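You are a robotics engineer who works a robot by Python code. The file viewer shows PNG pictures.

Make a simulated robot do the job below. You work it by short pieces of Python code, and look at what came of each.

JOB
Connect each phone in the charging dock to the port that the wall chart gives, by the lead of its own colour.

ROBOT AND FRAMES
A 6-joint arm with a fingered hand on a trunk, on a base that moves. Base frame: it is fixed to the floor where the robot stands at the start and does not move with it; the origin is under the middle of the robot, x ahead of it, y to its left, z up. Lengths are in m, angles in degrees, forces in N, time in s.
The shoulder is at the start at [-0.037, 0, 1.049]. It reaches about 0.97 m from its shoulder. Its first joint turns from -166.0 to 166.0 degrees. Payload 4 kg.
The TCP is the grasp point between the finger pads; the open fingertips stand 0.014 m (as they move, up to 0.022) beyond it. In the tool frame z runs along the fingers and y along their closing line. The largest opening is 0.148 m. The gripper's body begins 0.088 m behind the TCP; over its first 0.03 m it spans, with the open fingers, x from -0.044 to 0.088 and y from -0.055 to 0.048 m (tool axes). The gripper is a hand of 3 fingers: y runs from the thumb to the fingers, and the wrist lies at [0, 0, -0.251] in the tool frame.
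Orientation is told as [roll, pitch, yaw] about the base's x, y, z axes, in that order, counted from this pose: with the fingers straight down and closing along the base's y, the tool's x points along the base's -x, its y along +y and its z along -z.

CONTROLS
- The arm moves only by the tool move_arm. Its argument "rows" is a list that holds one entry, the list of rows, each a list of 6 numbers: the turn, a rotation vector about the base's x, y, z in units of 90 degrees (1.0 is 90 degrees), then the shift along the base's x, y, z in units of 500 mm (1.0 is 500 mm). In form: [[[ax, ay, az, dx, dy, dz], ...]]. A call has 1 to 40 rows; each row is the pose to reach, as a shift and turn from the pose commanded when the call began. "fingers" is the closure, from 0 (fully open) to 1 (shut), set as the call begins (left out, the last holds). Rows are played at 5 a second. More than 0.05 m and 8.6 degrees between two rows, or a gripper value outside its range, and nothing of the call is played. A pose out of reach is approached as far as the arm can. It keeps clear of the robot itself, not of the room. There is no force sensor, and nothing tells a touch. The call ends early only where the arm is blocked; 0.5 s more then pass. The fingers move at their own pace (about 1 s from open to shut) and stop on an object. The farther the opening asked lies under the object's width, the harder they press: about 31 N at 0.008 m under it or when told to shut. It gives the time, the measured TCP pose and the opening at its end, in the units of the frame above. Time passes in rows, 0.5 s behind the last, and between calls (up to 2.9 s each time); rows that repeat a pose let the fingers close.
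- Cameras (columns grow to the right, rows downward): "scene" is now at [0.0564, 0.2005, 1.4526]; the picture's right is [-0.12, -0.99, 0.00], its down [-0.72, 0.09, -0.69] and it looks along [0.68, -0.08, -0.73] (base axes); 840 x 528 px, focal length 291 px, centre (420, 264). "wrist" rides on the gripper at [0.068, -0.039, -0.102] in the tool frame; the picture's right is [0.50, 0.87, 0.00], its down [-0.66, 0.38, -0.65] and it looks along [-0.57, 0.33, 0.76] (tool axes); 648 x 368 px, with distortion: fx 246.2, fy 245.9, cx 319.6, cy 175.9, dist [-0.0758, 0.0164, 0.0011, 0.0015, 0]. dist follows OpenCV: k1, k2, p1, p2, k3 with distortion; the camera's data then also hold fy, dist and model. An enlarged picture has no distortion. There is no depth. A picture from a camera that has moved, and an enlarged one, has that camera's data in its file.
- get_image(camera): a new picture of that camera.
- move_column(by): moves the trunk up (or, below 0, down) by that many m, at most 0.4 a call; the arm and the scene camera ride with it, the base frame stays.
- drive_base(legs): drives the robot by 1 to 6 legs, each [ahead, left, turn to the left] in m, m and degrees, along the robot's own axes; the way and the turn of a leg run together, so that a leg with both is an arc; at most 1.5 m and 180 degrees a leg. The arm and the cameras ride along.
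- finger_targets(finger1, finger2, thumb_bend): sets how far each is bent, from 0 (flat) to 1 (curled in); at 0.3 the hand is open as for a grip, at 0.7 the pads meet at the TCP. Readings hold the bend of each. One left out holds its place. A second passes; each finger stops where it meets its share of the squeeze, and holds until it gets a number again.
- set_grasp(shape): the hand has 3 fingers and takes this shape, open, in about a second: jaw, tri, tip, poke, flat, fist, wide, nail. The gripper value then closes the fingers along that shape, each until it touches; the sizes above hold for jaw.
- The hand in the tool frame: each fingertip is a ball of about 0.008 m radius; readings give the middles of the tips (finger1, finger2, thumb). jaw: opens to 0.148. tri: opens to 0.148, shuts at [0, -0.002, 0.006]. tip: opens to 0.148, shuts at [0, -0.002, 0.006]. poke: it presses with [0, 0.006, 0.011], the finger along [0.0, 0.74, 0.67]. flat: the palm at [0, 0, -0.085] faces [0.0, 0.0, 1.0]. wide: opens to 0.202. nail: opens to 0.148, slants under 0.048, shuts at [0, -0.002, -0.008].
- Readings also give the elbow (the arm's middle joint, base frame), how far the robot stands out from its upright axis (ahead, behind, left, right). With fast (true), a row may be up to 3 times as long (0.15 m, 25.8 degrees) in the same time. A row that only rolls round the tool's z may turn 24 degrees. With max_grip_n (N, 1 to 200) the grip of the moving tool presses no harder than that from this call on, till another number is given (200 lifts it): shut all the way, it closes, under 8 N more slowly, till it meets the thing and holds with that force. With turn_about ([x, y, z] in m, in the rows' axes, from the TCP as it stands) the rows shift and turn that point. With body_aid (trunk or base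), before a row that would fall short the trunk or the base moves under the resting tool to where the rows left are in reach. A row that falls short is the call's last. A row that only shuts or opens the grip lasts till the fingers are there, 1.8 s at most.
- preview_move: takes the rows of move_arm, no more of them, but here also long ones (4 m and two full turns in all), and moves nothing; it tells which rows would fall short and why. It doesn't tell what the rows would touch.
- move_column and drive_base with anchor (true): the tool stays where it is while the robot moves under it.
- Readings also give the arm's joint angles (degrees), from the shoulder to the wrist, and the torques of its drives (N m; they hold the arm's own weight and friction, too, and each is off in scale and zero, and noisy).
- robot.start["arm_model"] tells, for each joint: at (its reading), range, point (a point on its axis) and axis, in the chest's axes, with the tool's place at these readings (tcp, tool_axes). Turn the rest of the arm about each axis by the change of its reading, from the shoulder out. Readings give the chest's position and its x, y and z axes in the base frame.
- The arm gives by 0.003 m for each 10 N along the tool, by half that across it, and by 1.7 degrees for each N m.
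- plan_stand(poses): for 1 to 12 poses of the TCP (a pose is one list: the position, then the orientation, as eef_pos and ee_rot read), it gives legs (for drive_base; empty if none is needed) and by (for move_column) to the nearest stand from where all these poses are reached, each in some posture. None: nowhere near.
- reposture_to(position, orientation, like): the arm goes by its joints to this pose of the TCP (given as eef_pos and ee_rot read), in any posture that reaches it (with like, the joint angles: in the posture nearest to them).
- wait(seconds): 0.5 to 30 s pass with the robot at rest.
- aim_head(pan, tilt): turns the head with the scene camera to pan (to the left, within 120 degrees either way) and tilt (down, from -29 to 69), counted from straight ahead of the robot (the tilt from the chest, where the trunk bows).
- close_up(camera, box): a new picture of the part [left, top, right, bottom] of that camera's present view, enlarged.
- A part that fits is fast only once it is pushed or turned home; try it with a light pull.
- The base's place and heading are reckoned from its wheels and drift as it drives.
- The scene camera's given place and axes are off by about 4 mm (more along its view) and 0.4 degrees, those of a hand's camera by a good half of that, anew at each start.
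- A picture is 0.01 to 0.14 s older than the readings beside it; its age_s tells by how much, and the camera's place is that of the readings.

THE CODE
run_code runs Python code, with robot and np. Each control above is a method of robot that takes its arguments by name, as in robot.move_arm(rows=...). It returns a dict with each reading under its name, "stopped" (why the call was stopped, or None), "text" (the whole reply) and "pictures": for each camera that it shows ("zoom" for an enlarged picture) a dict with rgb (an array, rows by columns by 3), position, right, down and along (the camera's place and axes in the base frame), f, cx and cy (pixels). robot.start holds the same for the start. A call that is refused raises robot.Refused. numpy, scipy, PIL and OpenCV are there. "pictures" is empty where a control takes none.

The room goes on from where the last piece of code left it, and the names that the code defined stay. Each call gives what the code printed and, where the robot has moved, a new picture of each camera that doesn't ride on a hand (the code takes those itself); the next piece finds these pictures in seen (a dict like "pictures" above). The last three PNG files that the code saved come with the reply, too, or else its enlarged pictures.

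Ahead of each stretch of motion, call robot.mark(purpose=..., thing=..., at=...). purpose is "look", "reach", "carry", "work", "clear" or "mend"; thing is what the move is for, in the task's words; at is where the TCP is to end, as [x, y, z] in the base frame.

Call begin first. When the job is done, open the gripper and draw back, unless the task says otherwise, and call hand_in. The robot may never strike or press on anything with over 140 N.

Request:
begin()

```text
The code runs in /workdir/runs/start0.
t: 0.0
eef_pos: [0.3452, 0.0076, 1.2182]
ee_rot: [0.0, 0.0, 0.0]
opening: 0.148
shape: jaw
bend: [0.3, 0.3, 0.3]
fingertips: [[0.0708, 0.0414, 0.0061], [-0.0712, 0.0413, 0.0066], [-0.0004, -0.0821, 0.0059]]
joint angles: [-1.4, -10.3, 0.0, 88.8, -0.3, 91.2, -88.6]
joint torques: [0.83, -9.25, -0.48, -7.91, 0.08, 0.03, 0.13]
elbow: [0.0014, -0.001, 1.4224]
trunk travel left (down, up): [-0.2, 0.117]
robot x, y, heading: [-0.002, -0.001, -0.1]
stands out: [0.428, 0.309, 0.344, 0.26]
chest position: [-0.0664, 0.0012, 1.0538]
chest axes: [[0.9839, 0.0, -0.1789], [0.0, 1.0, 0.0], [0.1789, 0.0, 0.9839]]
head pan, tilt: [-6.8, 46.6]
at 0 s; pictures: scene
```

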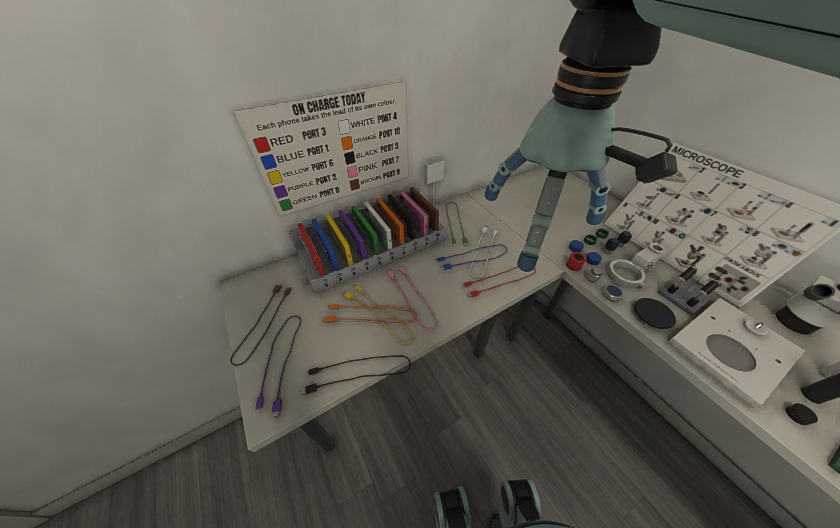

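```python
print(robot.start.keys())
for k,v in robot.start.items():
    if k not in('pictures','text'): print(k,v)
p=robot.start['pictures']
for c in p: print(c,{k:v for k,v in p[c].items() if k!='rgb'})
r=robot.close_up(camera='scene',box=[230,70,420,220])
r=robot.close_up(camera='scene',box=[280,170,460,300])
r=robot.close_up(camera='scene',box=[220,240,460,430])
print(r['text'])
```

```text
dict_keys(['stopped', 'text', 't', 'eef_pos', 'ee_rot', 'opening', 'shape', 'bend', 'fingertips', 'joint angles', 'joint torques', 'elbow', 'trunk travel left (down, up)', 'robot x, y, heading', 'stands out', 'chest position', 'chest axes', 'head pan, tilt', 'pictures', 'arm_model'])
stopped None
t 0.0
eef_pos [0.3452, 0.0076, 1.2182]
ee_rot [0.0, 0.0, 0.0]
opening 0.148
shape jaw
bend [0.3, 0.3, 0.3]
fingertips [[0.0708, 0.0414, 0.0061], [-0.0712, 0.0413, 0.0066], [-0.0004, -0.0821, 0.0059]]
joint angles [-1.4, -10.3, 0.0, 88.8, -0.3, 91.2, -88.6]
joint torques [0.83, -9.25, -0.48, -7.91, 0.08, 0.03, 0.13]
elbow [0.0014, -0.001, 1.4224]
trunk travel left (down, up) [-0.2, 0.117]
robot x, y, heading [-0.002, -0.001, -0.1]
stands out [0.428, 0.309, 0.344, 0.26]
chest position [-0.0664, 0.0012, 1.0538]
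chest axes [[0.9839, 0.0, -0.1789], [0.0, 1.0, 0.0], [0.1789, 0.0, 0.9839]]
head pan, tilt [-6.8, 46.6]
arm_model {'at': [-1.4, -10.3, 0.0, 88.8, -0.25, 91.18, -88.63], 'range': [[-164.0, 164.0], [-84.0, 118.0], [0.0, 0.0], [2.0, 147.0], [-164.0, 164.0], [-115.0, 115.0], [-172.0, 172.0]], 'point': [[0.03, 0.0, -0.1675], [0.03, 0.0, 0.0], [0.0099, -0.0005, 0.1105], [0.0005, -0.0007, 0.3752], [0.1012, 0.0017, 0.4345], [0.3315, 0.0074, 0.4813], [0.344, 0.0074, 0.4125]], 'axis': [[0.0, 0.0, -1.0], [-0.0245, 0.9997, 0.0], [0.0, 0.0, 0.0], [-0.0245, 0.9997, 0.0], [0.9796, 0.024, 0.1994], [-0.0236, 0.9997, -0.0043], [0.1792, 0.0, -0.9838]], 'slides': [False, False, False, False, False, False, False], 'tcp': [0.3764, 0.0074, 0.2347], 'tool_axes': [[-0.9838, 0.0, -0.1792], [0.0, 1.0, 0.0], [0.1792, 0.0, -0.9838]]}
scene {'position': array([0.0564, 0.2005, 1.4526]), 'right': array([-0.1179, -0.993 ,  0.    ]), 'down': array([-0.722 ,  0.0857, -0.6866]), 'along': array([ 0.6818, -0.081 , -0.7271]), 'f': 290.8, 'cx': 420.0, 'cy': 264.0, 'age_s': 0.045}
wrist {'position': array([ 0.2777, -0.0304,  1.3184]), 'right': array([-0.5006,  0.8656,  0.    ]), 'down': array([0.6545, 0.3784, 0.6546]), 'along': array([ 0.5666,  0.3277, -0.756 ]), 'f': 246.2, 'cx': 319.6, 'cy': 175.9, 'fy': 245.9, 'dist': array([-0.0758,  0.0164,  0.0011,  0.0015,  0.    ]), 'model': 'radial', 'age_s': 0.035}
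2.78 times; it has an f, cx and cy of its own
at 0 s; pictures: 002_zoom.png, 003_zoom.png, 004_zoom.png
```

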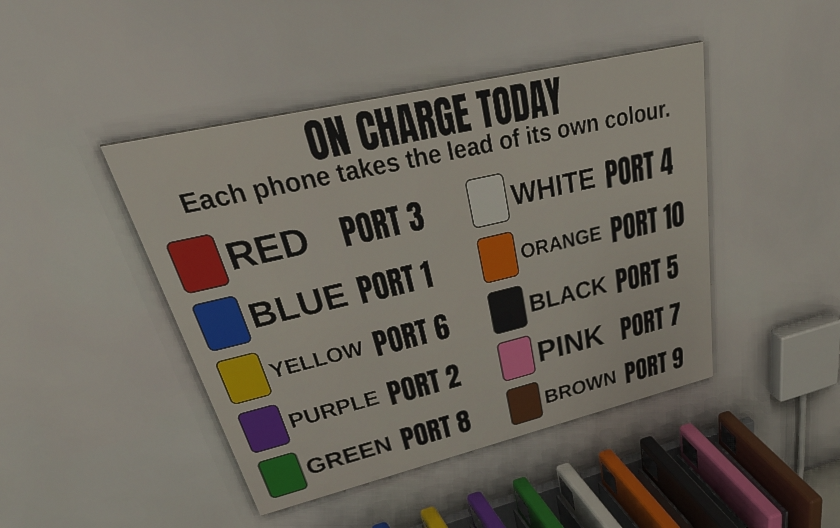

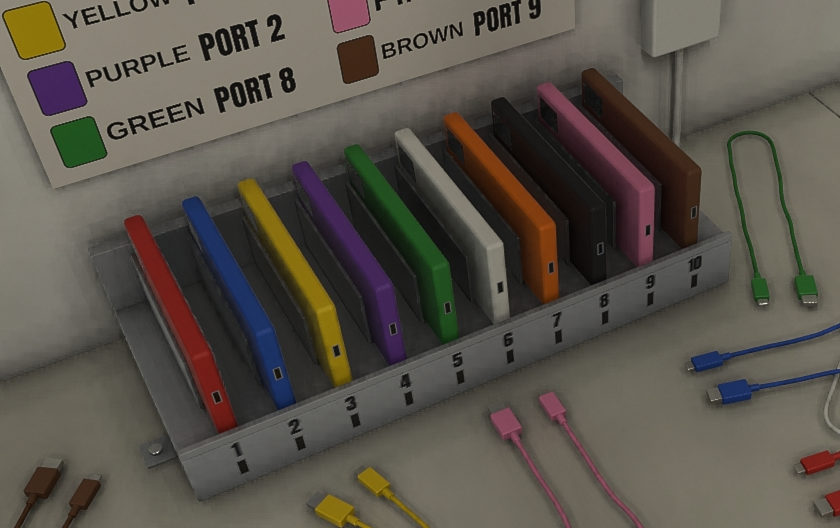

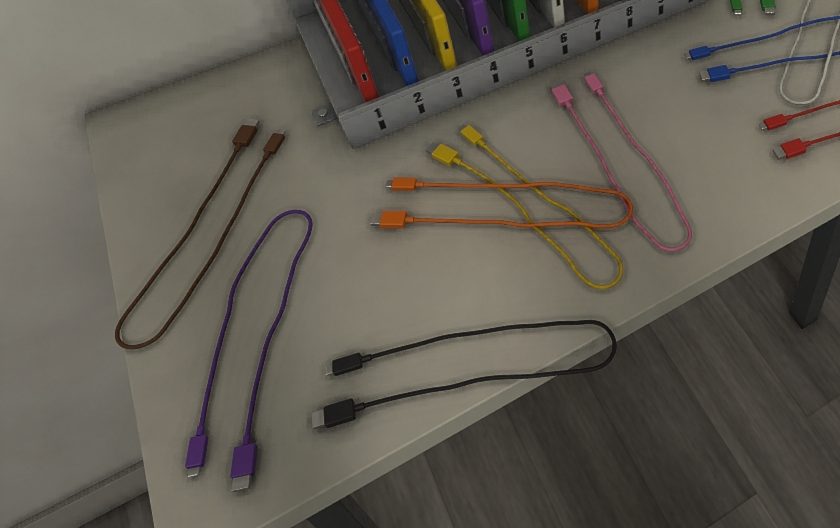

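```python
import os
print(os.getcwd(), os.listdir('.'))
from PIL import Image
w=robot.get_image(camera='wrist')
Image.fromarray(w['pictures']['wrist']['rgb']).save('w.png')
r=robot.close_up(camera='scene',box=[420,190,560,310]);Image.fromarray(r['pictures']['zoom']['rgb']).save('a.png')
r=robot.close_up(camera='scene',box=[295,235,385,300]);Image.fromarray(r['pictures']['zoom']['rgb']).save('b.png')
print(r['text'],{k:v for k,v in r['pictures']['zoom'].items() if k!='rgb'})
```

```text
/workdir/runs/start0 ['now.json', '.link', '.new', '.mark', '.shown', 'printed.txt', 'pics']
8.12 times; it has an f, cx and cy of its own {'position': array([0.0564, 0.2005, 1.4526]), 'right': array([-0.1179, -0.993 ,  0.    ]), 'down': array([-0.722 ,  0.0857, -0.6866]), 'along': array([ 0.6818, -0.081 , -0.7271]), 'f': 2362.2, 'cx': 1069.8, 'cy': 235.6, 'age_s': 0.045}
at 0 s; pictures: w.png, a.png, b.png
```

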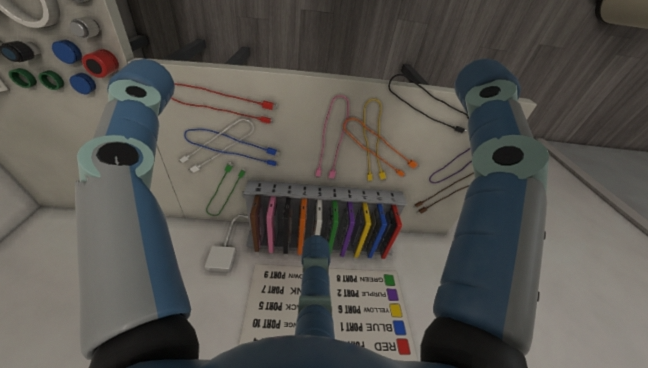

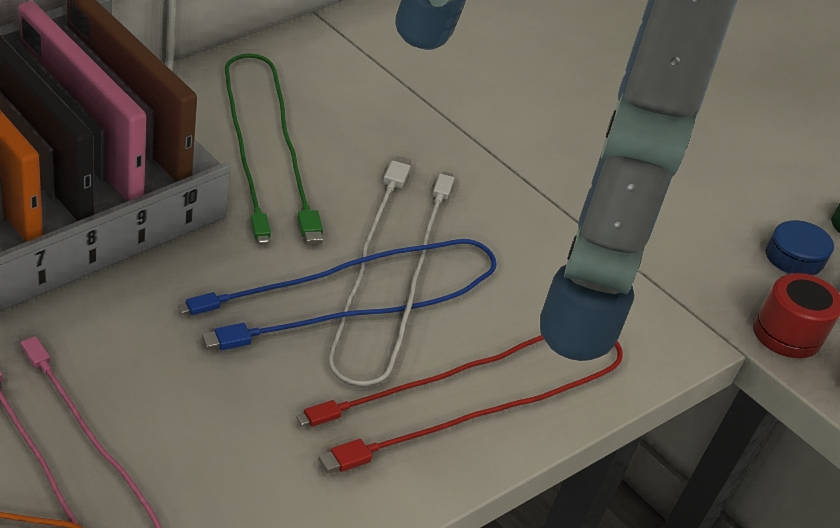

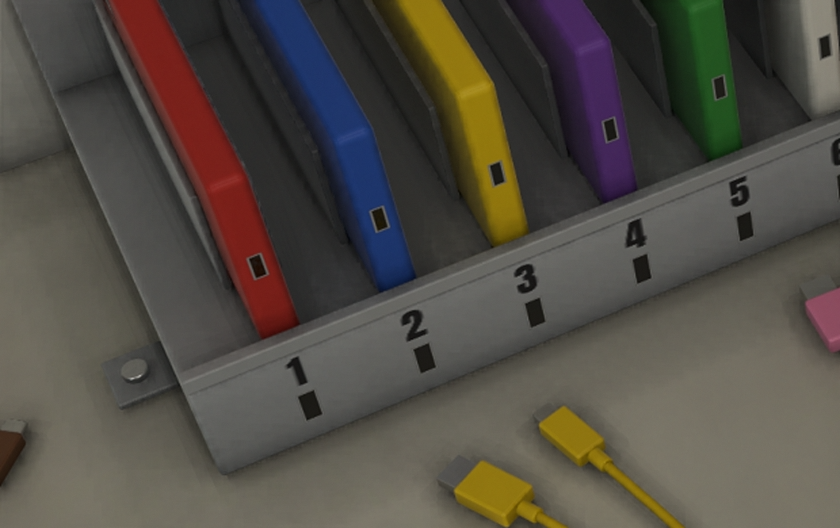

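```python
import cv2, pickle
from scipy.spatial.transform import Rotation as Rot
from scipy.optimize import least_squares
np.set_printoptions(precision=4,suppress=True,linewidth=160)
def zoom(cam,box,name=None):
    z=robot.close_up(camera=cam,box=[float(b) for b in box])['pictures']['zoom']
    if name: Image.fromarray(z['rgb']).save(name)
    return z
def axes(c):
    R=np.array([c['right'],c['down'],c['along']],float)
    u,s,vt=np.linalg.svd(R);return u@vt
def ray(c,u,v):
    if c.get('dist') is not None:
        K=np.array([[c['f'],0,c['cx']],[0,c.get('fy',c['f']),c['cy']],[0,0,1]])
        x,y=cv2.undistortPoints(np.array([[[u,v]]],float),K,np.array(c['dist'],float))[0,0]
    else: x,y=(u-c['cx'])/c['f'],(v-c['cy'])/c.get('fy',c['f'])
    d=axes(c).T@np.array([x,y,1.]);return np.array(c['position'],float),d/np.linalg.norm(d)
def proj(c,P):
    P=np.atleast_2d(P);q=(P-np.array(c['position']))@axes(c).T
    x,y=q[:,0]/q[:,2],q[:,1]/q[:,2]
    if c.get('dist') is not None:
        k1,k2,p1,p2,k3=c['dist'];r2=x*x+y*y;g=1+k1*r2+k2*r2*r2
        x,y=x*g+2*p1*x*y+p2*(r2+2*x*x),y*g+p1*(r2+2*y*y)+2*p2*x*y
    return np.squeeze(np.stack([c['cx']+c['f']*x,c['cy']+c.get('fy',c['f'])*y],1))
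def tri(*obs):
    A=np.zeros((3,3));b=np.zeros(3);rs=[ray(*o) for o in obs]
    for o,d in rs:
        M=np.eye(3)-np.outer(d,d);A+=M;b+=M@o
    P=np.linalg.solve(A,b)
    return P,max(np.linalg.norm((np.eye(3)-np.outer(d,d))@(P-o)) for o,d in rs)
def onz(c,u,v,z):
    o,d=ray(c,u,v);return o+d*(z-o[2])/d[2]
W1=zoom('wrist',[235,165,415,267],'a.png')
S1=zoom('scene',[300,215,450,305],'b.png')
W2=zoom('wrist',[300,130,420,198],'c.png')
print(W1['rgb'].shape,{k:v for k,v in W1.items() if k!='rgb'})
```

```text
(372, 648, 3) {'position': array([ 0.2777, -0.0304,  1.3184]), 'right': array([-0.5006,  0.8656,  0.    ]), 'down': array([0.6545, 0.3784, 0.6546]), 'along': array([ 0.5666,  0.3277, -0.756 ]), 'f': 869.2, 'cx': 304.9, 'cy': 41.5, 'age_s': 0.035}
at 0 s; pictures: a.png, b.png, c.png
```

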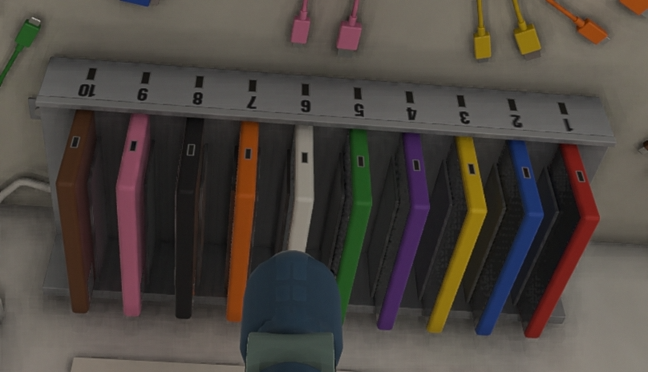

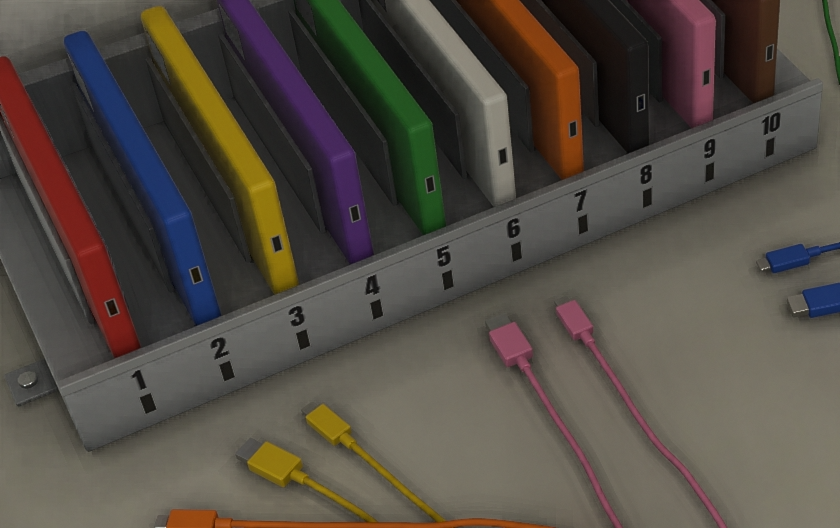

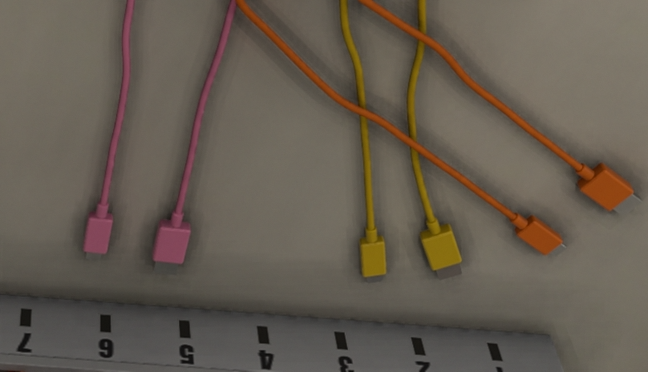

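```python
sA=[(148.5,403),(226.5,370.5),(303,339.5),(376.5,309.5),(447.5,280),(516,251.5),(583,224),(647.5,198),(709.5,172),(770,147)]
wA=[(562.5,108.5),(512.5,104.5),(461,101),(409.5,97),(357.5,93),(305,89),(252.5,85.5),(199.5,81.5),(146,77.5),(91.5,74)]
sC=[(112,307),(196,274.5),(277,243.5),(354.5,213.5),(430,184.5),(502.5,156.5),(572.5,129),(640.5,102.5),(706,77.5),(769.5,52.5)]
wC=[(579.5,176),(526,172.5),(471.5,169),(416,165),(360.5,161),(304.5,157.5),(248,153.5),(191,150),(133,146),(75,142)]
PA=[];PC=[]
for a,b in zip(sA,wA):
    P,e=tri((S1,*a),(W1,*b));PA.append(P);print(P,round(e,4))
for a,b in zip(sC,wC):
    P,e=tri((S1,*a),(W1,*b));PC.append(P);print(P,round(e,4))
PA=np.array(PA);PC=np.array(PC)
print(np.linalg.norm(np.diff(PA,axis=0),axis=1), np.degrees(np.arctan2(*(PA[0]-PA[-1])[[1,0]])))
print('pinkA',tri((S1,510,342),(W2,173,243)),'pinkC',tri((S1,574,317),(W2,98,234)),'yA',tri((S1,275,460),(W2,441,247)),'yC',tri((S1,329,422),(W2,373,257)))
print('corner',tri((S1,90,450),(W1,598,97)),tri((S1,818,147),(W1,52,57)), tri((S1,62,388),(W1,613,140)))
```

```text
[0.6062 0.4016 0.8185] 0.0032
[0.6235 0.3641 0.818 ] 0.003
[0.6416 0.3262 0.8169] 0.0032
[0.6596 0.2884 0.8158] 0.0032
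[0.6777 0.2503 0.8148] 0.0031
[0.6963 0.2123 0.8134] 0.003
[0.7136 0.1738 0.8136] 0.0031
[0.7314 0.1354 0.8127] 0.0032
[0.75   0.0971 0.8115] 0.0031
[0.7693 0.0583 0.8101] 0.0033
[0.6116 0.404  0.8844] 0.0033
[0.6285 0.3659 0.8847] 0.0033
[0.646  0.3281 0.8843] 0.0035
[0.6646 0.2906 0.8827] 0.0034
[0.6822 0.2524 0.8821] 0.0034
[0.7002 0.2144 0.8815] 0.0036
[0.7184 0.1762 0.8807] 0.0035
[0.7362 0.1378 0.8805] 0.0036
[0.7554 0.0993 0.8787] 0.0037
[0.7736 0.0607 0.8781] 0.0036
[0.0413 0.042  0.0419 0.0422 0.0424 0.0422 0.0423 0.0426 0.0433] 115.42016613138786
pinkA (array([0.6387, 0.2192, 0.8029]), np.float64(0.002549411962503615)) pinkC (array([0.6547, 0.1839, 0.8005]), np.float64(0.0024230035889248004)) yA (array([0.5711, 0.339 , 0.8054]), np.float64(0.0018895513325585668)) yC (array([0.5941, 0.3134, 0.8041]), np.float64(0.0025174120791110434))
corner (array([0.5926, 0.4329, 0.8017]), np.float64(0.0028522811936781125)) (array([0.7809, 0.0265, 0.7964]), np.float64(0.0032983460196741765)) (array([0.5943, 0.4344, 0.8482]), np.float64(0.0025742984175015525))
at 0 s; pictures: none, as the robot has not moved
```

```python
def ortho(cams,z,org,ex,ey,xr,yr,res):
    # image: columns along -ey (right), rows along -ex (down)
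    xs=np.arange(xr[1],xr[0],-res);ys=np.arange(yr[1],yr[0],-res)
    X,Y=np.meshgrid(xs,ys,indexing='ij')
    P=org[None,None]+X[...,None]*ex+Y[...,None]*ey;P[...,2]=z
    out=np.zeros(X.shape+(3,),np.uint8)
    for c in cams:
        uv=proj(c,P.reshape(-1,3)).reshape(X.shape+(2,)).astype(np.float32)
        h,w=c['rgb'].shape[:2]
        m=(uv[...,0]>=0)&(uv[...,0]<w-1)&(uv[...,1]>=0)&(uv[...,1]<h-1)
        im=cv2.remap(np.ascontiguousarray(c['rgb']),uv[...,0],uv[...,1],cv2.INTER_LINEAR)
        out[m]=im[m]
    return out
S0=robot.start['pictures']['scene']
tiles=[zoom('scene',[x,y,x+160,y+100]) for x in (210,350,480) for y in (180,270,360)]
th=np.radians(25.4);ex=np.array([np.cos(th),np.sin(th),0]);ey=np.array([-np.sin(th),np.cos(th),0])
o=ortho([S0]+tiles,0.80,np.zeros(3),ex,ey,(0.2,1.0),(-0.8,0.6),0.001)
o=np.ascontiguousarray(np.clip(o*1.4,0,255).astype(np.uint8))
for x in np.arange(0.2,1.01,0.1):
    r=int(round((1.0-x)/0.001));cv2.line(o,(0,r),(20,r),(255,255,0),1);cv2.putText(o,'%.1f'%x,(22,r),0,0.5,(255,255,0))
for y in np.arange(-0.8,0.61,0.1):
    c=int(round((0.6-y)/0.001));cv2.line(o,(c,0),(c,20),(255,255,0),1);cv2.putText(o,'%.1f'%y,(c,35),0,0.5,(255,255,0))
Image.fromarray(o).save('a.png')
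z=zoom('scene',[460,80,700,290],'b.png')
print(PA@ex,PA@ey,PC@ex)
```

```text
[0.7198 0.7194 0.7195 0.7195 0.7196 0.7201 0.7191 0.7188 0.7192 0.72  ] [ 0.1028  0.0615  0.0195 -0.0224 -0.0646 -0.1069 -0.1491 -0.1914 -0.234  -0.2773] [0.7258 0.7247 0.7242 0.725  0.7245 0.7245 0.7245 0.7242 0.725  0.7249]
at 0 s; pictures: a.png, b.png
```

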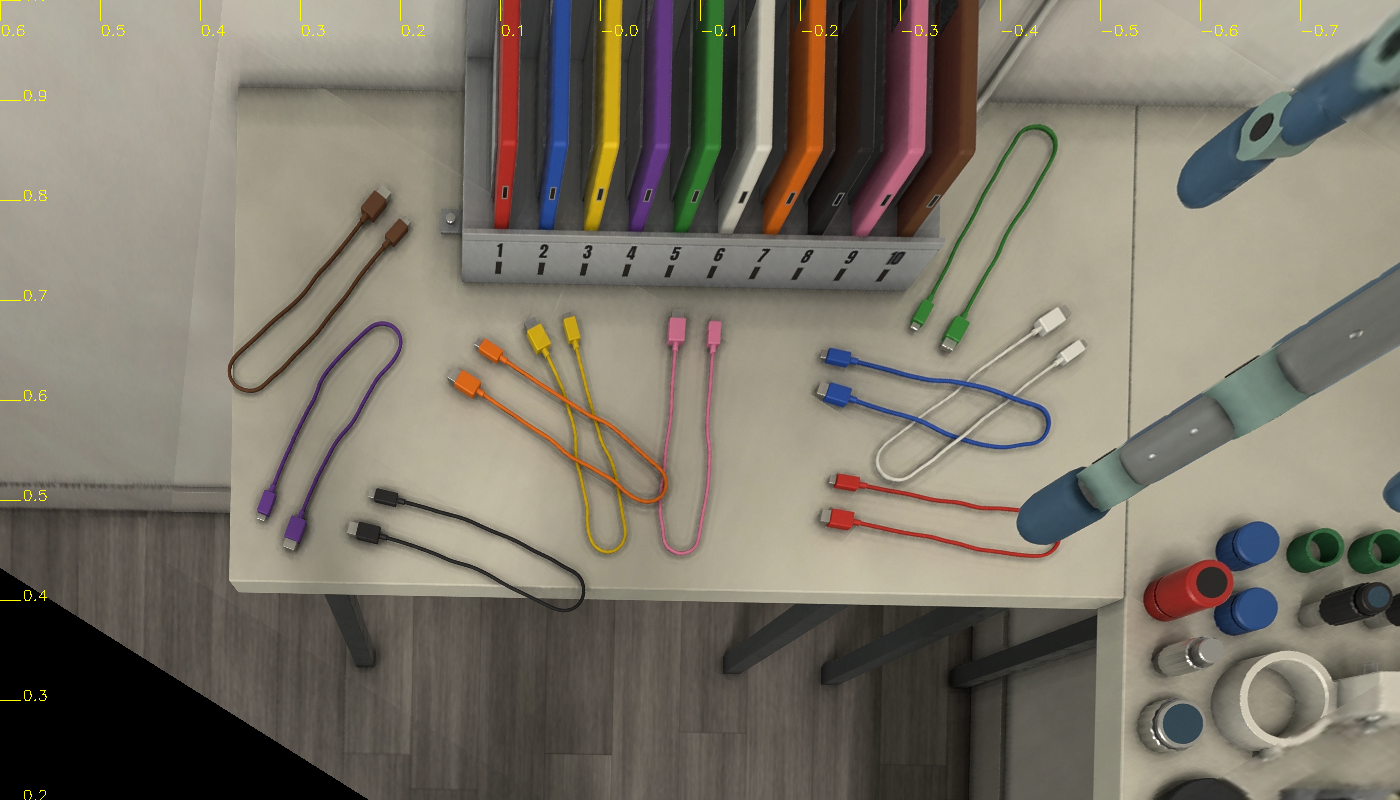

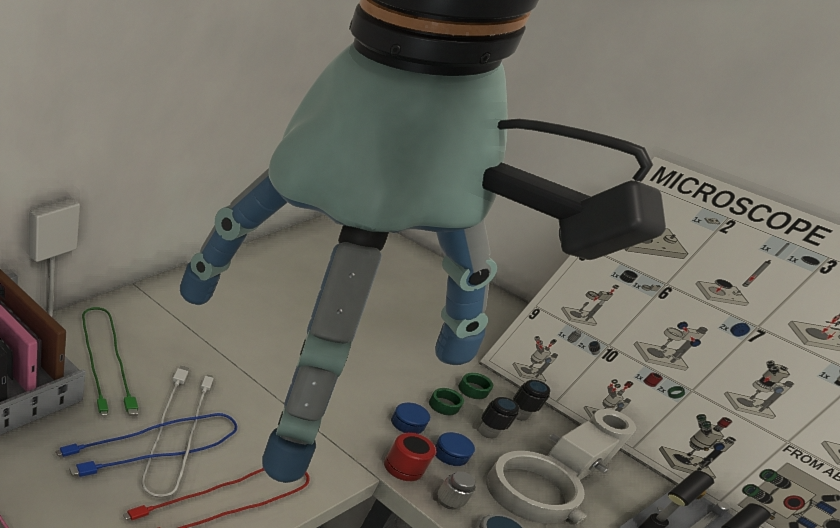

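```python
AM=robot.start['arm_model']
JI=[0,1,3,4,5,6]
def fk_chest(q7):
    R=np.eye(3);t=np.zeros(3)
    for i in JI:
        a=np.array(AM['axis'][i]);a=a/np.linalg.norm(a);p=np.array(AM['point'][i])
        Ri=Rot.from_rotvec(a*np.radians(q7[i]-AM['at'][i])).as_matrix()
        t=t+R@(p-Ri@p);R=R@Ri
    return R@np.array(AM['tcp'])+t, R@np.array(AM['tool_axes']).T
def ik(P,Rt,cp,cR,q0):
    Pc=cR.T@(P-cp);Rc=cR.T@Rt
    def f(x):
        q=np.zeros(7);q[JI]=x;p,R=fk_chest(q)
        return np.r_[(p-Pc)*3,Rot.from_matrix(R@Rc.T).as_rotvec()]
    lo=np.array([AM['range'][i][0] for i in JI]);hi=np.array([AM['range'][i][1] for i in JI])
    s=least_squares(f,np.clip(np.array(q0)[JI],lo+1,hi-1),bounds=(lo,hi),x_scale=50)
    q=np.zeros(7);q[JI]=s.x
    return q,np.linalg.norm(s.fun)
def Rplug(yaw,pitch,roll=0):
    # tool y (forward, thumb at the rear) along the plug's heading; hand leaned back by pitch
    d=np.array([np.cos(np.radians(yaw)),np.sin(np.radians(yaw)),0]);up=np.array([0,0,1.])
    p=np.radians(pitch);z=d*np.sin(p)-up*np.cos(p);y=d*np.cos(p)+up*np.sin(p)
    R=np.stack([np.cross(y,z),y,z],1)
    return Rot.from_rotvec(d*np.radians(roll)).as_matrix()@R
plugs={'brownA':(0.795,0.225,-38),'purpleA':(0.47,0.305,158),'purpleC':(0.5,0.335,160),'blackA':(0.467,0.233,78),'orangeA':(0.617,0.133,57),'yellowA':(0.663,0.06,22),'pinkA':(0.67,-0.077,0),'blueA':(0.605,-0.237,72),'redA':(0.482,-0.24,80),'greenA':(0.672,-0.357,156),'whiteA':(0.678,-0.45,-53),'whiteC':(0.648,-0.47,-53),'p1':(0.707,0.103,0),'p10':(0.707,-0.277,0)}
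cR0=np.array(robot.start['chest axes']).T;cp0=np.array(robot.start['chest position'])
for st in [(0.22,-0.06),(0.26,-0.08)]:
    print(st)
    for n,(x,y,a) in plugs.items():
        P=np.array([x-st[0],y-st[1],0.815])
        b=np.degrees(np.arctan2(P[1],P[0]))
        q,e=ik(P,Rplug(a,25),cp0,cR0,[-b,20,0,80,0,60,-(a-b)])
        print(n,np.round(q[JI]),round(e,3))
print(onz(S0,450,490,0.1),onz(S0,520,482,0.1))
```

```text
(0.22, -0.06)
brownA [-34.  48.  70. -39.  51.  95.] 0.0
purpleA [ -40.   33.  104.   21.   48. -133.] 0.0
purpleC [ -41.   38.   94.   19.   54. -131.] 0.0
blackA [ -36.   18.  139.  111.   12. -153.] 0.0
orangeA [ -15.   21.  127.   79.   14. -118.] 0.0
yellowA [-12.  21. 127. -41.  -4.  30.] 0.0
pinkA [  3.  20. 129. -21.  -4.  19.] 0.0
blueA [  36.   31.  109.   42.   48. -141.] 0.0
redA [  46.   25.  125.   39.   46. -160.] 0.0
greenA [  26.   54.   57.   -2.   84. -172.] 0.235
whiteA [36. 36. 98. -8. 14. 26.] 0.0
whiteC [ 40.  35. 101.   1.  12.  15.] 0.0
p1 [-21.  26. 116. -70.  13.  88.] 0.0
p10 [ 28.  29. 111.  64.  18. -86.] 0.0
(0.26, -0.08)
brownA [-37.  46.  77. -41.  50. 102.] 0.0
purpleA [ -45.   32.  108.   22.   45. -130.] 0.0
purpleC [ -45.   37.   97.   20.   51. -129.] 0.0
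blackA [ -43.   18.  143.  137.   11. -172.] 0.001
orangeA [ -20.   19.  133.   99.   12. -135.] 0.0
yellowA [-16.  19. 133.   1.  -7.  -8.] 0.0
pinkA [ -0.  17. 136.   1.  -9.  -1.] 0.0
blueA [  37.   27.  118.   44.   45. -146.] 0.0
redA [  48.   22.  133.   41.   43. -166.] 0.0
greenA [  26.   47.   73.   -3.   75. -172.] 0.229
whiteA [ 37.  31. 108. -10.   9.  27.] 0.0
whiteC [ 41.  31. 110.   6.   7.   8.] 0.0
p1 [-26.  24. 121. -83.  15. 105.] 0.0
p10 [  28.   25.  120.   80.   16. -103.] 0.0
[0.1728 0.0752 0.1   ] [ 0.1653 -0.1897  0.1   ]
at 0 s; pictures: none, as the robot has not moved
```

```python
LOG=[]
def show(r,keys=('t','eef_pos','ee_rot','opening','bend','fingertips','joint angles','chest position','stopped')):
    global last
    last=r;LOG.append({k:v for k,v in r.items() if k not in('pictures','text')})
    print({k:r.get(k) for k in keys})
robot.mark(purpose='reach',thing='leads in front of the charging dock',at=[0.345,0.008,1.07])
r=robot.move_column(by=-0.15);show(r);print(r['text'])
```

```text
{'t': 2.4, 'eef_pos': [0.3452, 0.0074, 1.068], 'ee_rot': [0.0, -0.1, 0.0], 'opening': 0.148, 'bend': [0.3, 0.3, 0.3], 'fingertips': [[0.0708, 0.0414, 0.0061], [-0.0712, 0.0413, 0.0066], [-0.0004, -0.0821, 0.0059]], 'joint angles': [-1.6, -16.1, 0.0, 90.8, -0.4, 91.6, -88.4], 'chest position': [-0.0504, 0.0002, 0.9016], 'stopped': None}
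t: 2.4
eef_pos: [0.3452, 0.0074, 1.068]
ee_rot: [0.0, -0.1, 0.0]
opening: 0.148
shape: jaw
bend: [0.3, 0.3, 0.3]
fingertips: [[0.0708, 0.0414, 0.0061], [-0.0712, 0.0413, 0.0066], [-0.0004, -0.0821, 0.0059]]
joint angles: [-1.6, -16.1, 0.0, 90.8, -0.4, 91.6, -88.4]
joint torques: [1.0, -8.17, -0.47, -7.32, 0.13, -0.05, 0.04]
elbow: [0.0004, -0.0005, 1.2673]
trunk travel left (down, up): [-0.05, 0.267]
robot x, y, heading: [-0.0021, -0.001, -0.1]
stands out: [0.428, 0.314, 0.344, 0.26]
chest position: [-0.0504, 0.0002, 0.9016]
chest axes: [[0.9718, 0.0, -0.236], [0.0, 1.0, 0.0], [0.236, 0.0, 0.9718]]
head pan, tilt: [-6.8, 46.6]
at 2 s; pictures: scene
```

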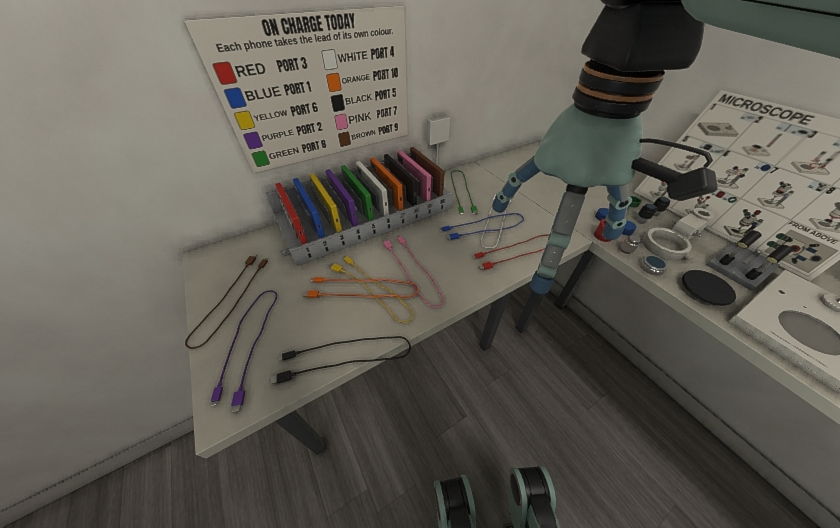

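```python
S00=seen['scene'];print({k:v for k,v in S00.items() if k!='rgb'})
print(tri((S0,523,481),(S00,535,468)),tri((S0,450,488),(S00,453,478)))
cR1=np.array(r['chest axes']).T;cp1=np.array(r['chest position'])
for st in [(0.17,-0.07),(0.21,-0.08)]:
    print(st)
    for n,(x,y,a) in plugs.items():
        P=np.array([x-st[0],y-st[1],0.815])
        b=np.degrees(np.arctan2(P[1],P[0]))
        q,e=ik(P,Rplug(a,25),cp1,cR1,[-b,20,0,80,0,60,((-(a-b)+180)%360)-180])
        print(n,np.round(q[JI]),round(e,3))
z=zoom('scene',[400,430,600,528],'a.png')
W00=zoom('wrist',[200,120,460,268],'b.png')
```

```text
{'position': array([0.093 , 0.2004, 1.2972]), 'right': array([-0.1179, -0.993 ,  0.    ]), 'down': array([-0.7219,  0.0857, -0.6867]), 'along': array([ 0.6819, -0.081 , -0.727 ]), 'f': 290.8, 'cx': 420.0, 'cy': 264.0, 'age_s': 0.049}
(array([0.1319, 0.0045, 0.7569]), np.float64(0.021614890650684428)) (array([0.0317, 0.2426, 1.7929]), np.float64(0.011957279092237379))
(0.17, -0.07)
brownA [-35.  42.  50. -33.  71.  81.] 0.0
purpleA [ -42.   21.   92.   14.   70. -122.] 0.0
purpleC [ -42.   27.   80.   13.   75. -122.] 0.0
blackA [-38.  -4. 128.  18.  27. -57.] 0.0
orangeA [-17.   3. 115.  24.  31. -59.] 0.0
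yellowA [-14.   3. 115.   2.  24. -11.] 0.0
pinkA [  1.   1. 117.   2.  23.  -3.] 0.0
blueA [  35.   15.  100.   35.   67. -125.] 0.0
redA [  45.    5.  117.   32.   68. -144.] 0.0
greenA [ 31.  52.  30.   4. 111. 172.] 0.026
whiteA [35. 22. 88. -1. 35. 21.] 0.0
whiteC [39. 20. 91.  3. 34. 14.] 0.0
p1 [-23.  11. 103. -28.  32.  42.] 0.0
p10 [ 27.  13. 101.  30.  34. -47.] 0.0
(0.21, -0.08)
brownA [-38.  36.  62. -35.  68.  87.] 0.0
purpleA [ -46.   18.   97.   15.   66. -119.] 0.0
purpleC [ -46.   24.   86.   14.   71. -120.] 0.0
blackA [-44.  -6. 132.  12.  24. -46.] 0.0
orangeA [-21.  -1. 122.  22.  28. -55.] 0.0
yellowA [-17.  -1. 122.  -3.  22.  -4.] 0.0
pinkA [ -0.  -4. 124.  -1.  21.   1.] 0.0
blueA [  37.   10.  108.   35.   65. -129.] 0.0
redA [  49.    1.  123.   32.   67. -148.] 0.0
greenA [ 31.  40.  53.   4. 100. 172.] 0.0
whiteA [37. 16. 97.  1. 31. 18.] 0.0
whiteC [ 41.  15. 100.   6.  30.  10.] 0.0
p1 [-27.   7. 110. -33.  31.  50.] 0.0
p10 [ 28.   8. 109.  34.  32. -52.] 0.0
at 2 s; pictures: a.png, b.png
```

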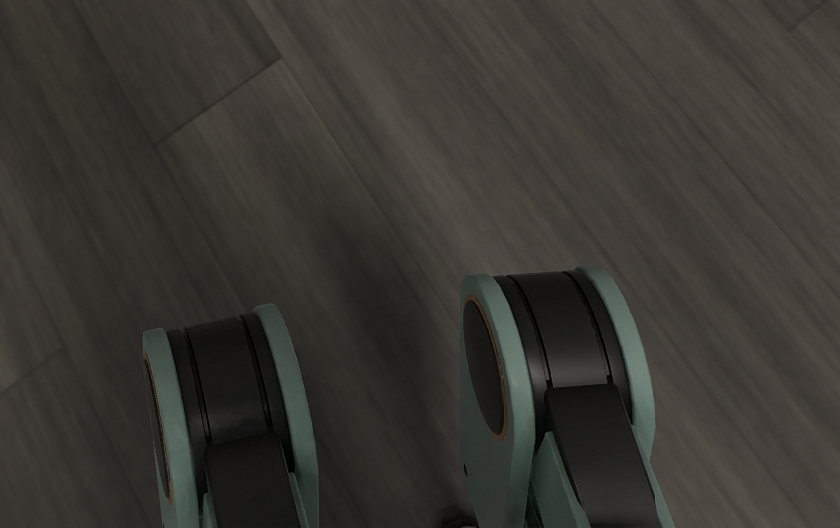

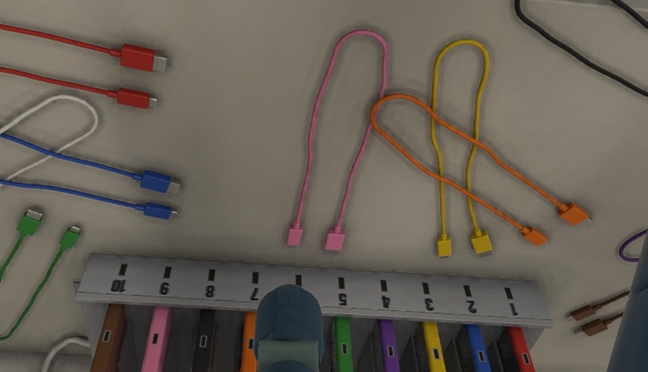

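```python
robot.mark(purpose='reach',thing='leads in front of the charging dock',at=[0.525,0.16,1.068])
r=robot.drive_base(legs=[[0.215,-0.005,25]]);show(r);print(r['text'])
```

```text
{'t': 4.3, 'eef_pos': [0.5215, 0.1915, 1.0668], 'ee_rot': [-0.1, 0.0, 24.7], 'opening': 0.148, 'bend': [0.3, 0.3, 0.3], 'fingertips': [[0.0708, 0.0414, 0.0061], [-0.0712, 0.0413, 0.0066], [-0.0004, -0.0821, 0.0059]], 'joint angles': [-1.6, -16.1, 0.0, 90.8, -0.4, 91.6, -88.5], 'chest position': [0.1638, 0.0211, 0.9017], 'stopped': None}
t: 4.3
eef_pos: [0.5215, 0.1915, 1.0668]
ee_rot: [-0.1, 0.0, 24.7]
opening: 0.148
shape: jaw
bend: [0.3, 0.3, 0.3]
fingertips: [[0.0708, 0.0414, 0.0061], [-0.0712, 0.0413, 0.0066], [-0.0004, -0.0821, 0.0059]]
joint angles: [-1.6, -16.1, 0.0, 90.8, -0.4, 91.6, -88.5]
joint torques: [1.14, -8.35, -0.33, -7.68, 0.13, 0.1, 0.08]
elbow: [0.209, 0.0399, 1.2696]
trunk travel left (down, up): [-0.05, 0.267]
robot x, y, heading: [0.215, 0.0407, 24.9]
stands out: [0.428, 0.314, 0.343, 0.26]
chest position: [0.1638, 0.0211, 0.9017]
chest axes: [[0.8829, 0.4058, -0.2364], [-0.4176, 0.9086, 0.0], [0.2148, 0.0987, 0.9717]]
head pan, tilt: [-6.8, 46.6]
at 4 s; pictures: scene
```

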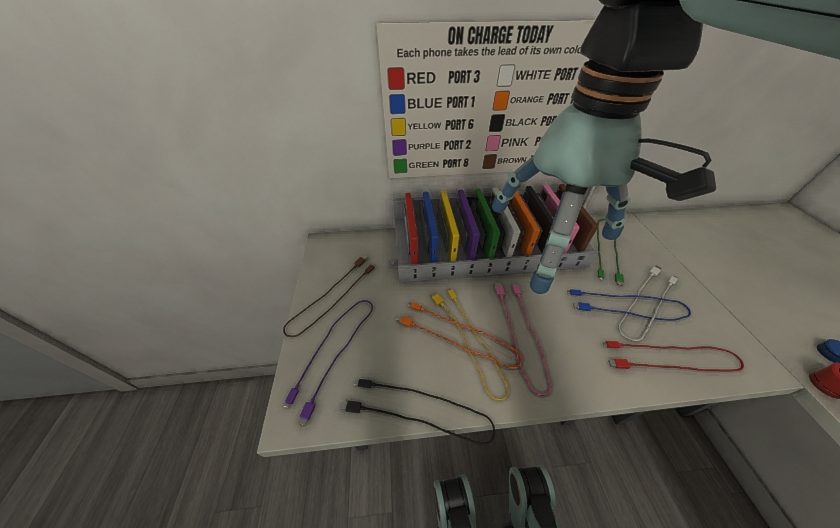

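```python
S2=seen['scene']
W3=robot.get_image(camera='wrist')['pictures']['wrist'];Image.fromarray(W3['rgb']).save('a.png')
def bright(z,name,g=1.6):
    Image.fromarray(np.clip(z['rgb']*g,0,255).astype(np.uint8)).save(name)
z=zoom('scene',[585,255,685,318]);bright(z,'b.png')
z=zoom('scene',[395,240,495,303]);bright(z,'c.png')
```

```text
at 4 s; pictures: a.png, b.png, c.png
```

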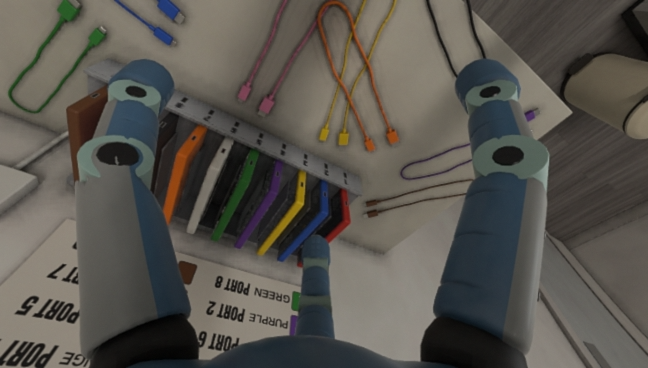

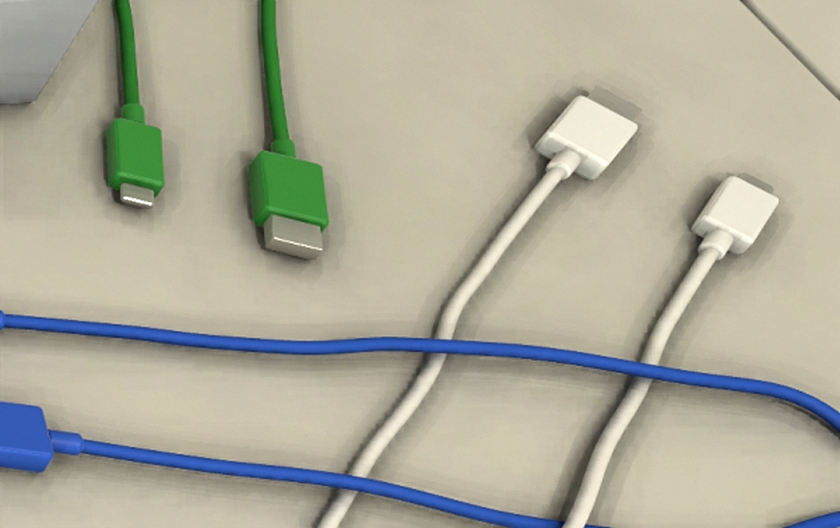

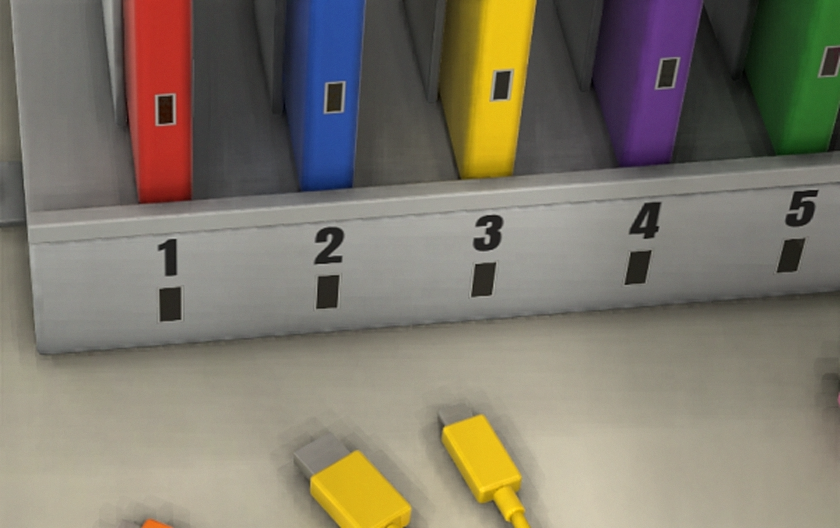

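```python
UP=np.array([0,0,1.])
def patch(c,P0,e1,e2,hw,hh,res):
    # columns along e1, rows along -e2
    a=np.arange(-hw,hw+1e-9,res);b=np.arange(hh,-hh-1e-9,-res)
    B,A=np.meshgrid(b,a,indexing='ij')
    P=P0+A[...,None]*e1+B[...,None]*e2
    uv=proj(c,P.reshape(-1,3)).reshape(A.shape+(2,)).astype(np.float32)-0.5
    im=cv2.remap(np.ascontiguousarray(c['rgb']),uv[...,0],uv[...,1],cv2.INTER_CUBIC)
    return im,A,B
def zoom_at(cam,base,P,half,name=None):
    uv=proj(base,P);H,W=base['rgb'].shape[:2]
    hw=half;hh=half*H/W
    x=np.clip(uv[0],hw,W-hw);y=np.clip(uv[1],hh,H-hh)
    return zoom(cam,[x-hw,y-hh,x+hw,y+hh],name)
def find_port(c,P0,ey_,w,h,search=0.006):
    res=0.0001
    im,A,B=patch(c,P0,-ey_,UP,search+w/2+0.001,search+h/2+0.001,res)
    g=im.astype(np.float32).min(2) if w<0.005 else im.astype(np.float32).mean(2)
    nw,nh=int(w/res)//2*2+1,int(h/res)//2*2+1;m=6
    T=np.ones((nh+2*m,nw+2*m),np.float32);T[m:-m,m:-m]=0
    T=cv2.GaussianBlur(T,(0,0),2.5)
    s=cv2.matchTemplate(g,T,cv2.TM_CCOEFF_NORMED)
    i,j=np.unravel_index(np.argmax(s),s.shape)
    ii,jj=i+T.shape[0]//2,j+T.shape[1]//2
    P=P0-ey_*A[ii,jj]+UP*B[ii,jj]
    vis=im.copy();cv2.rectangle(vis,(jj-nw//2,ii-nh//2),(jj+nw//2,ii+nh//2),(0,255,0),1)
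    return P,float(s[i,j]),vis
def montage(ims,n,name,g=1.6):
    h=max(i.shape[0] for i in ims);w=max(i.shape[1] for i in ims)
    o=np.zeros((h*((len(ims)+n-1)//n),w*n,3),np.uint8)
    for k,i in enumerate(ims): o[k//n*h:k//n*h+i.shape[0],k%n*w:k%n*w+i.shape[1]]=np.clip(i.astype(float)*g,0,255)
    Image.fromarray(o).save(name)
ims=[]
SZ2=[zoom_at('scene',S2,(PA[k]+PC[k])/2,65) for k in range(10)]
WZ3=[zoom_at('wrist',W3,(PA[k]+PC[k])/2,52) for k in range(10)]
for Z in (SZ2,WZ3):
    for k in range(10):
        im,_,_=patch(Z[k],(PA[k]+PC[k])/2,-ey,UP,0.014,0.055,0.0002);ims.append(im)
montage(ims,10,'a.png')
```

```text
at 4 s; pictures: a.png
```

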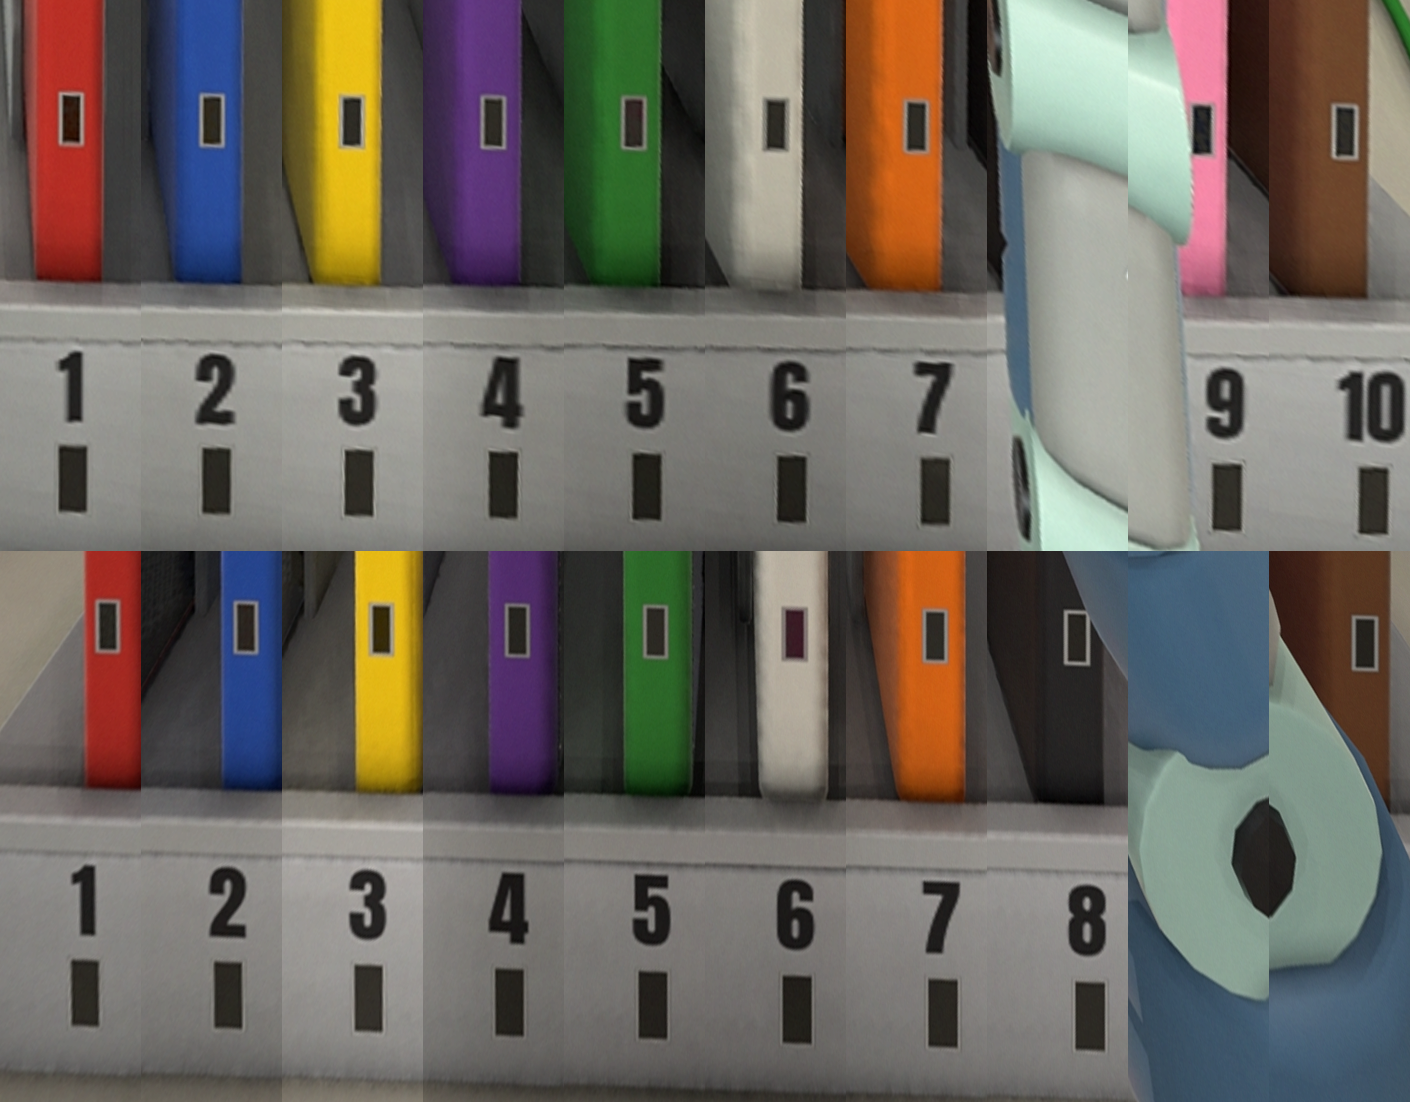

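```python
VIEWS=[]
def dockpts(D):
    return D
def add_view(cam,Z,stand,skipA=(),skipC=(),PAg=None,PCg=None,name=None,search=0.008):
    obs=[];ims=[]
    for k in range(10):
        c=Z[k] if isinstance(Z,(list,dict)) else Z
        if c is None: continue
        for typ,Pg,sk,(w,h) in (('A',PAg,skipA,(0.0055,0.013)),('C',PCg,skipC,(0.0036,0.0093))):
            if k+1 in sk: continue
            uv=proj(c,Pg[k])
            if not(10<uv[0]<c['rgb'].shape[1]-10 and 10<uv[1]<c['rgb'].shape[0]-10): continue
            P,s,vis=find_port(c,Pg[k],ey,w,h,search)
            q=axes(c)@(P-np.array(c['position']))
            if s>0.6: obs.append((typ,k,q[:2]/q[2]))
            cv2.putText(vis,'%s%d %.2f'%(typ,k+1,s),(2,14),0,0.5,(255,255,0));ims.append(vis)
        cc=c
    VIEWS.append(dict(cam=cam,R=axes(cc),t=np.array(cc['position'],float),stand=stand,obs=obs))
    if name: montage(ims,8,name)
    return len(obs)
sh=np.array([0,0,0])
print(add_view('scene',S1,0,PAg=PA,PCg=PC),add_view('wrist',W1,0,PAg=PA,PCg=PC),add_view('wrist',W00,0,skipA=(6,7),skipC=(6,7),PAg=PA,PCg=PC,name='a.png'))
print(add_view('scene',SZ2,1,skipA=(8,),skipC=(8,9),PAg=PA,PCg=PC),add_view('wrist',WZ3,1,skipA=(9,10),skipC=(9,),PAg=PA+[0,0,-0.005],PCg=PC+[0.005,0,0.0],name='b.png',search=0.012))
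robot.mark(purpose='reach',thing='orange lead, large plug',at=[0.5215,0.1915,1.0668])
r=robot.finger_targets(finger1=0.62,finger2=0.62,thumb_bend=1.0);show(r)
w=robot.get_image(camera='wrist')['pictures']['wrist']
z=zoom('scene',[490,110,730,290])
montage([z['rgb'],w['rgb']],1,'c.png',1.4)
```

```text
Traceback (most recent call last):
  File "code12", line 22, in <module>
    print(add_view('scene',S1,0,PAg=PA,PCg=PC),add_view('wrist',W1,0,PAg=PA,PCg=PC),add_view('wrist',W00,0,skipA=(6,7),skipC=(6,7),PAg=PA,PCg=PC,name='a.png'))
          ~~~~~~~~^^^^^^^^^^^^^^^^^^^^^^^^^^^^
  File "code12", line 7, in add_view
    c=Z[k] if isinstance(Z,(list,dict)) else Z
      ~^^^
KeyError: 0
at 4 s; pictures: none, as the robot has not moved
```

```python
def add_view(cam,Z,stand,skipA=(),skipC=(),PAg=None,PCg=None,name=None,search=0.008):
    obs=[];ims=[]
    for k in range(10):
        c=Z[k] if isinstance(Z,list) else Z
        if c is None: continue
        for typ,Pg,sk,(w,h) in (('A',PAg,skipA,(0.0055,0.013)),('C',PCg,skipC,(0.0036,0.0093))):
            if k+1 in sk: continue
            uv=proj(c,Pg[k])
            if not(10<uv[0]<c['rgb'].shape[1]-10 and 10<uv[1]<c['rgb'].shape[0]-10): continue
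            P,s,vis=find_port(c,Pg[k],ey,w,h,search)
            q=axes(c)@(P-np.array(c['position']))
            if s>0.6: obs.append((typ,k,q[:2]/q[2]))
            cv2.putText(vis,'%s%d %.2f'%(typ,k+1,s),(2,14),0,0.5,(255,255,0));ims.append(vis)
        cc=c
    VIEWS.append(dict(cam=cam,R=axes(cc),t=np.array(cc['position'],float),stand=stand,obs=obs))
    if name: montage(ims,8,name)
    return len(obs)
print(add_view('scene',S1,0,PAg=PA,PCg=PC),add_view('wrist',W1,0,PAg=PA,PCg=PC),add_view('wrist',W00,0,skipA=(6,7),skipC=(6,7),PAg=PA,PCg=PC,name='a.png'))
print(add_view('scene',SZ2,1,skipA=(8,),skipC=(8,9),PAg=PA,PCg=PC),add_view('wrist',WZ3,1,skipA=(9,10),skipC=(9,),PAg=PA+[0,0,-0.005],PCg=PC+[0.005,0,0.0],name='b.png',search=0.012))
robot.mark(purpose='reach',thing='orange lead, large plug',at=[0.5215,0.1915,1.0668])
r=robot.finger_targets(finger1=0.62,finger2=0.62,thumb_bend=1.0);show(r)
w=robot.get_image(camera='wrist')['pictures']['wrist']
z=zoom('scene',[490,110,730,290])
montage([z['rgb'],w['rgb']],1,'c.png',1.4)
```

```text
20 20 16
17 17
{'t': 5.5, 'eef_pos': [0.5218, 0.1918, 1.0669], 'ee_rot': [-0.1, 0.0, 24.7], 'opening': 0.0133, 'bend': [0.6, 0.6, 0.73], 'fingertips': [[0.0221, 0.013, 0.0084], [-0.022, 0.0132, 0.0081], [0.0007, 0.0063, -0.0101]], 'joint angles': [-1.6, -16.1, 0.0, 90.7, -0.4, 91.7, -88.4], 'chest position': [0.1642, 0.0212, 0.9016], 'stopped': None}
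at 5 s; pictures: scene, a.png, c.png
```

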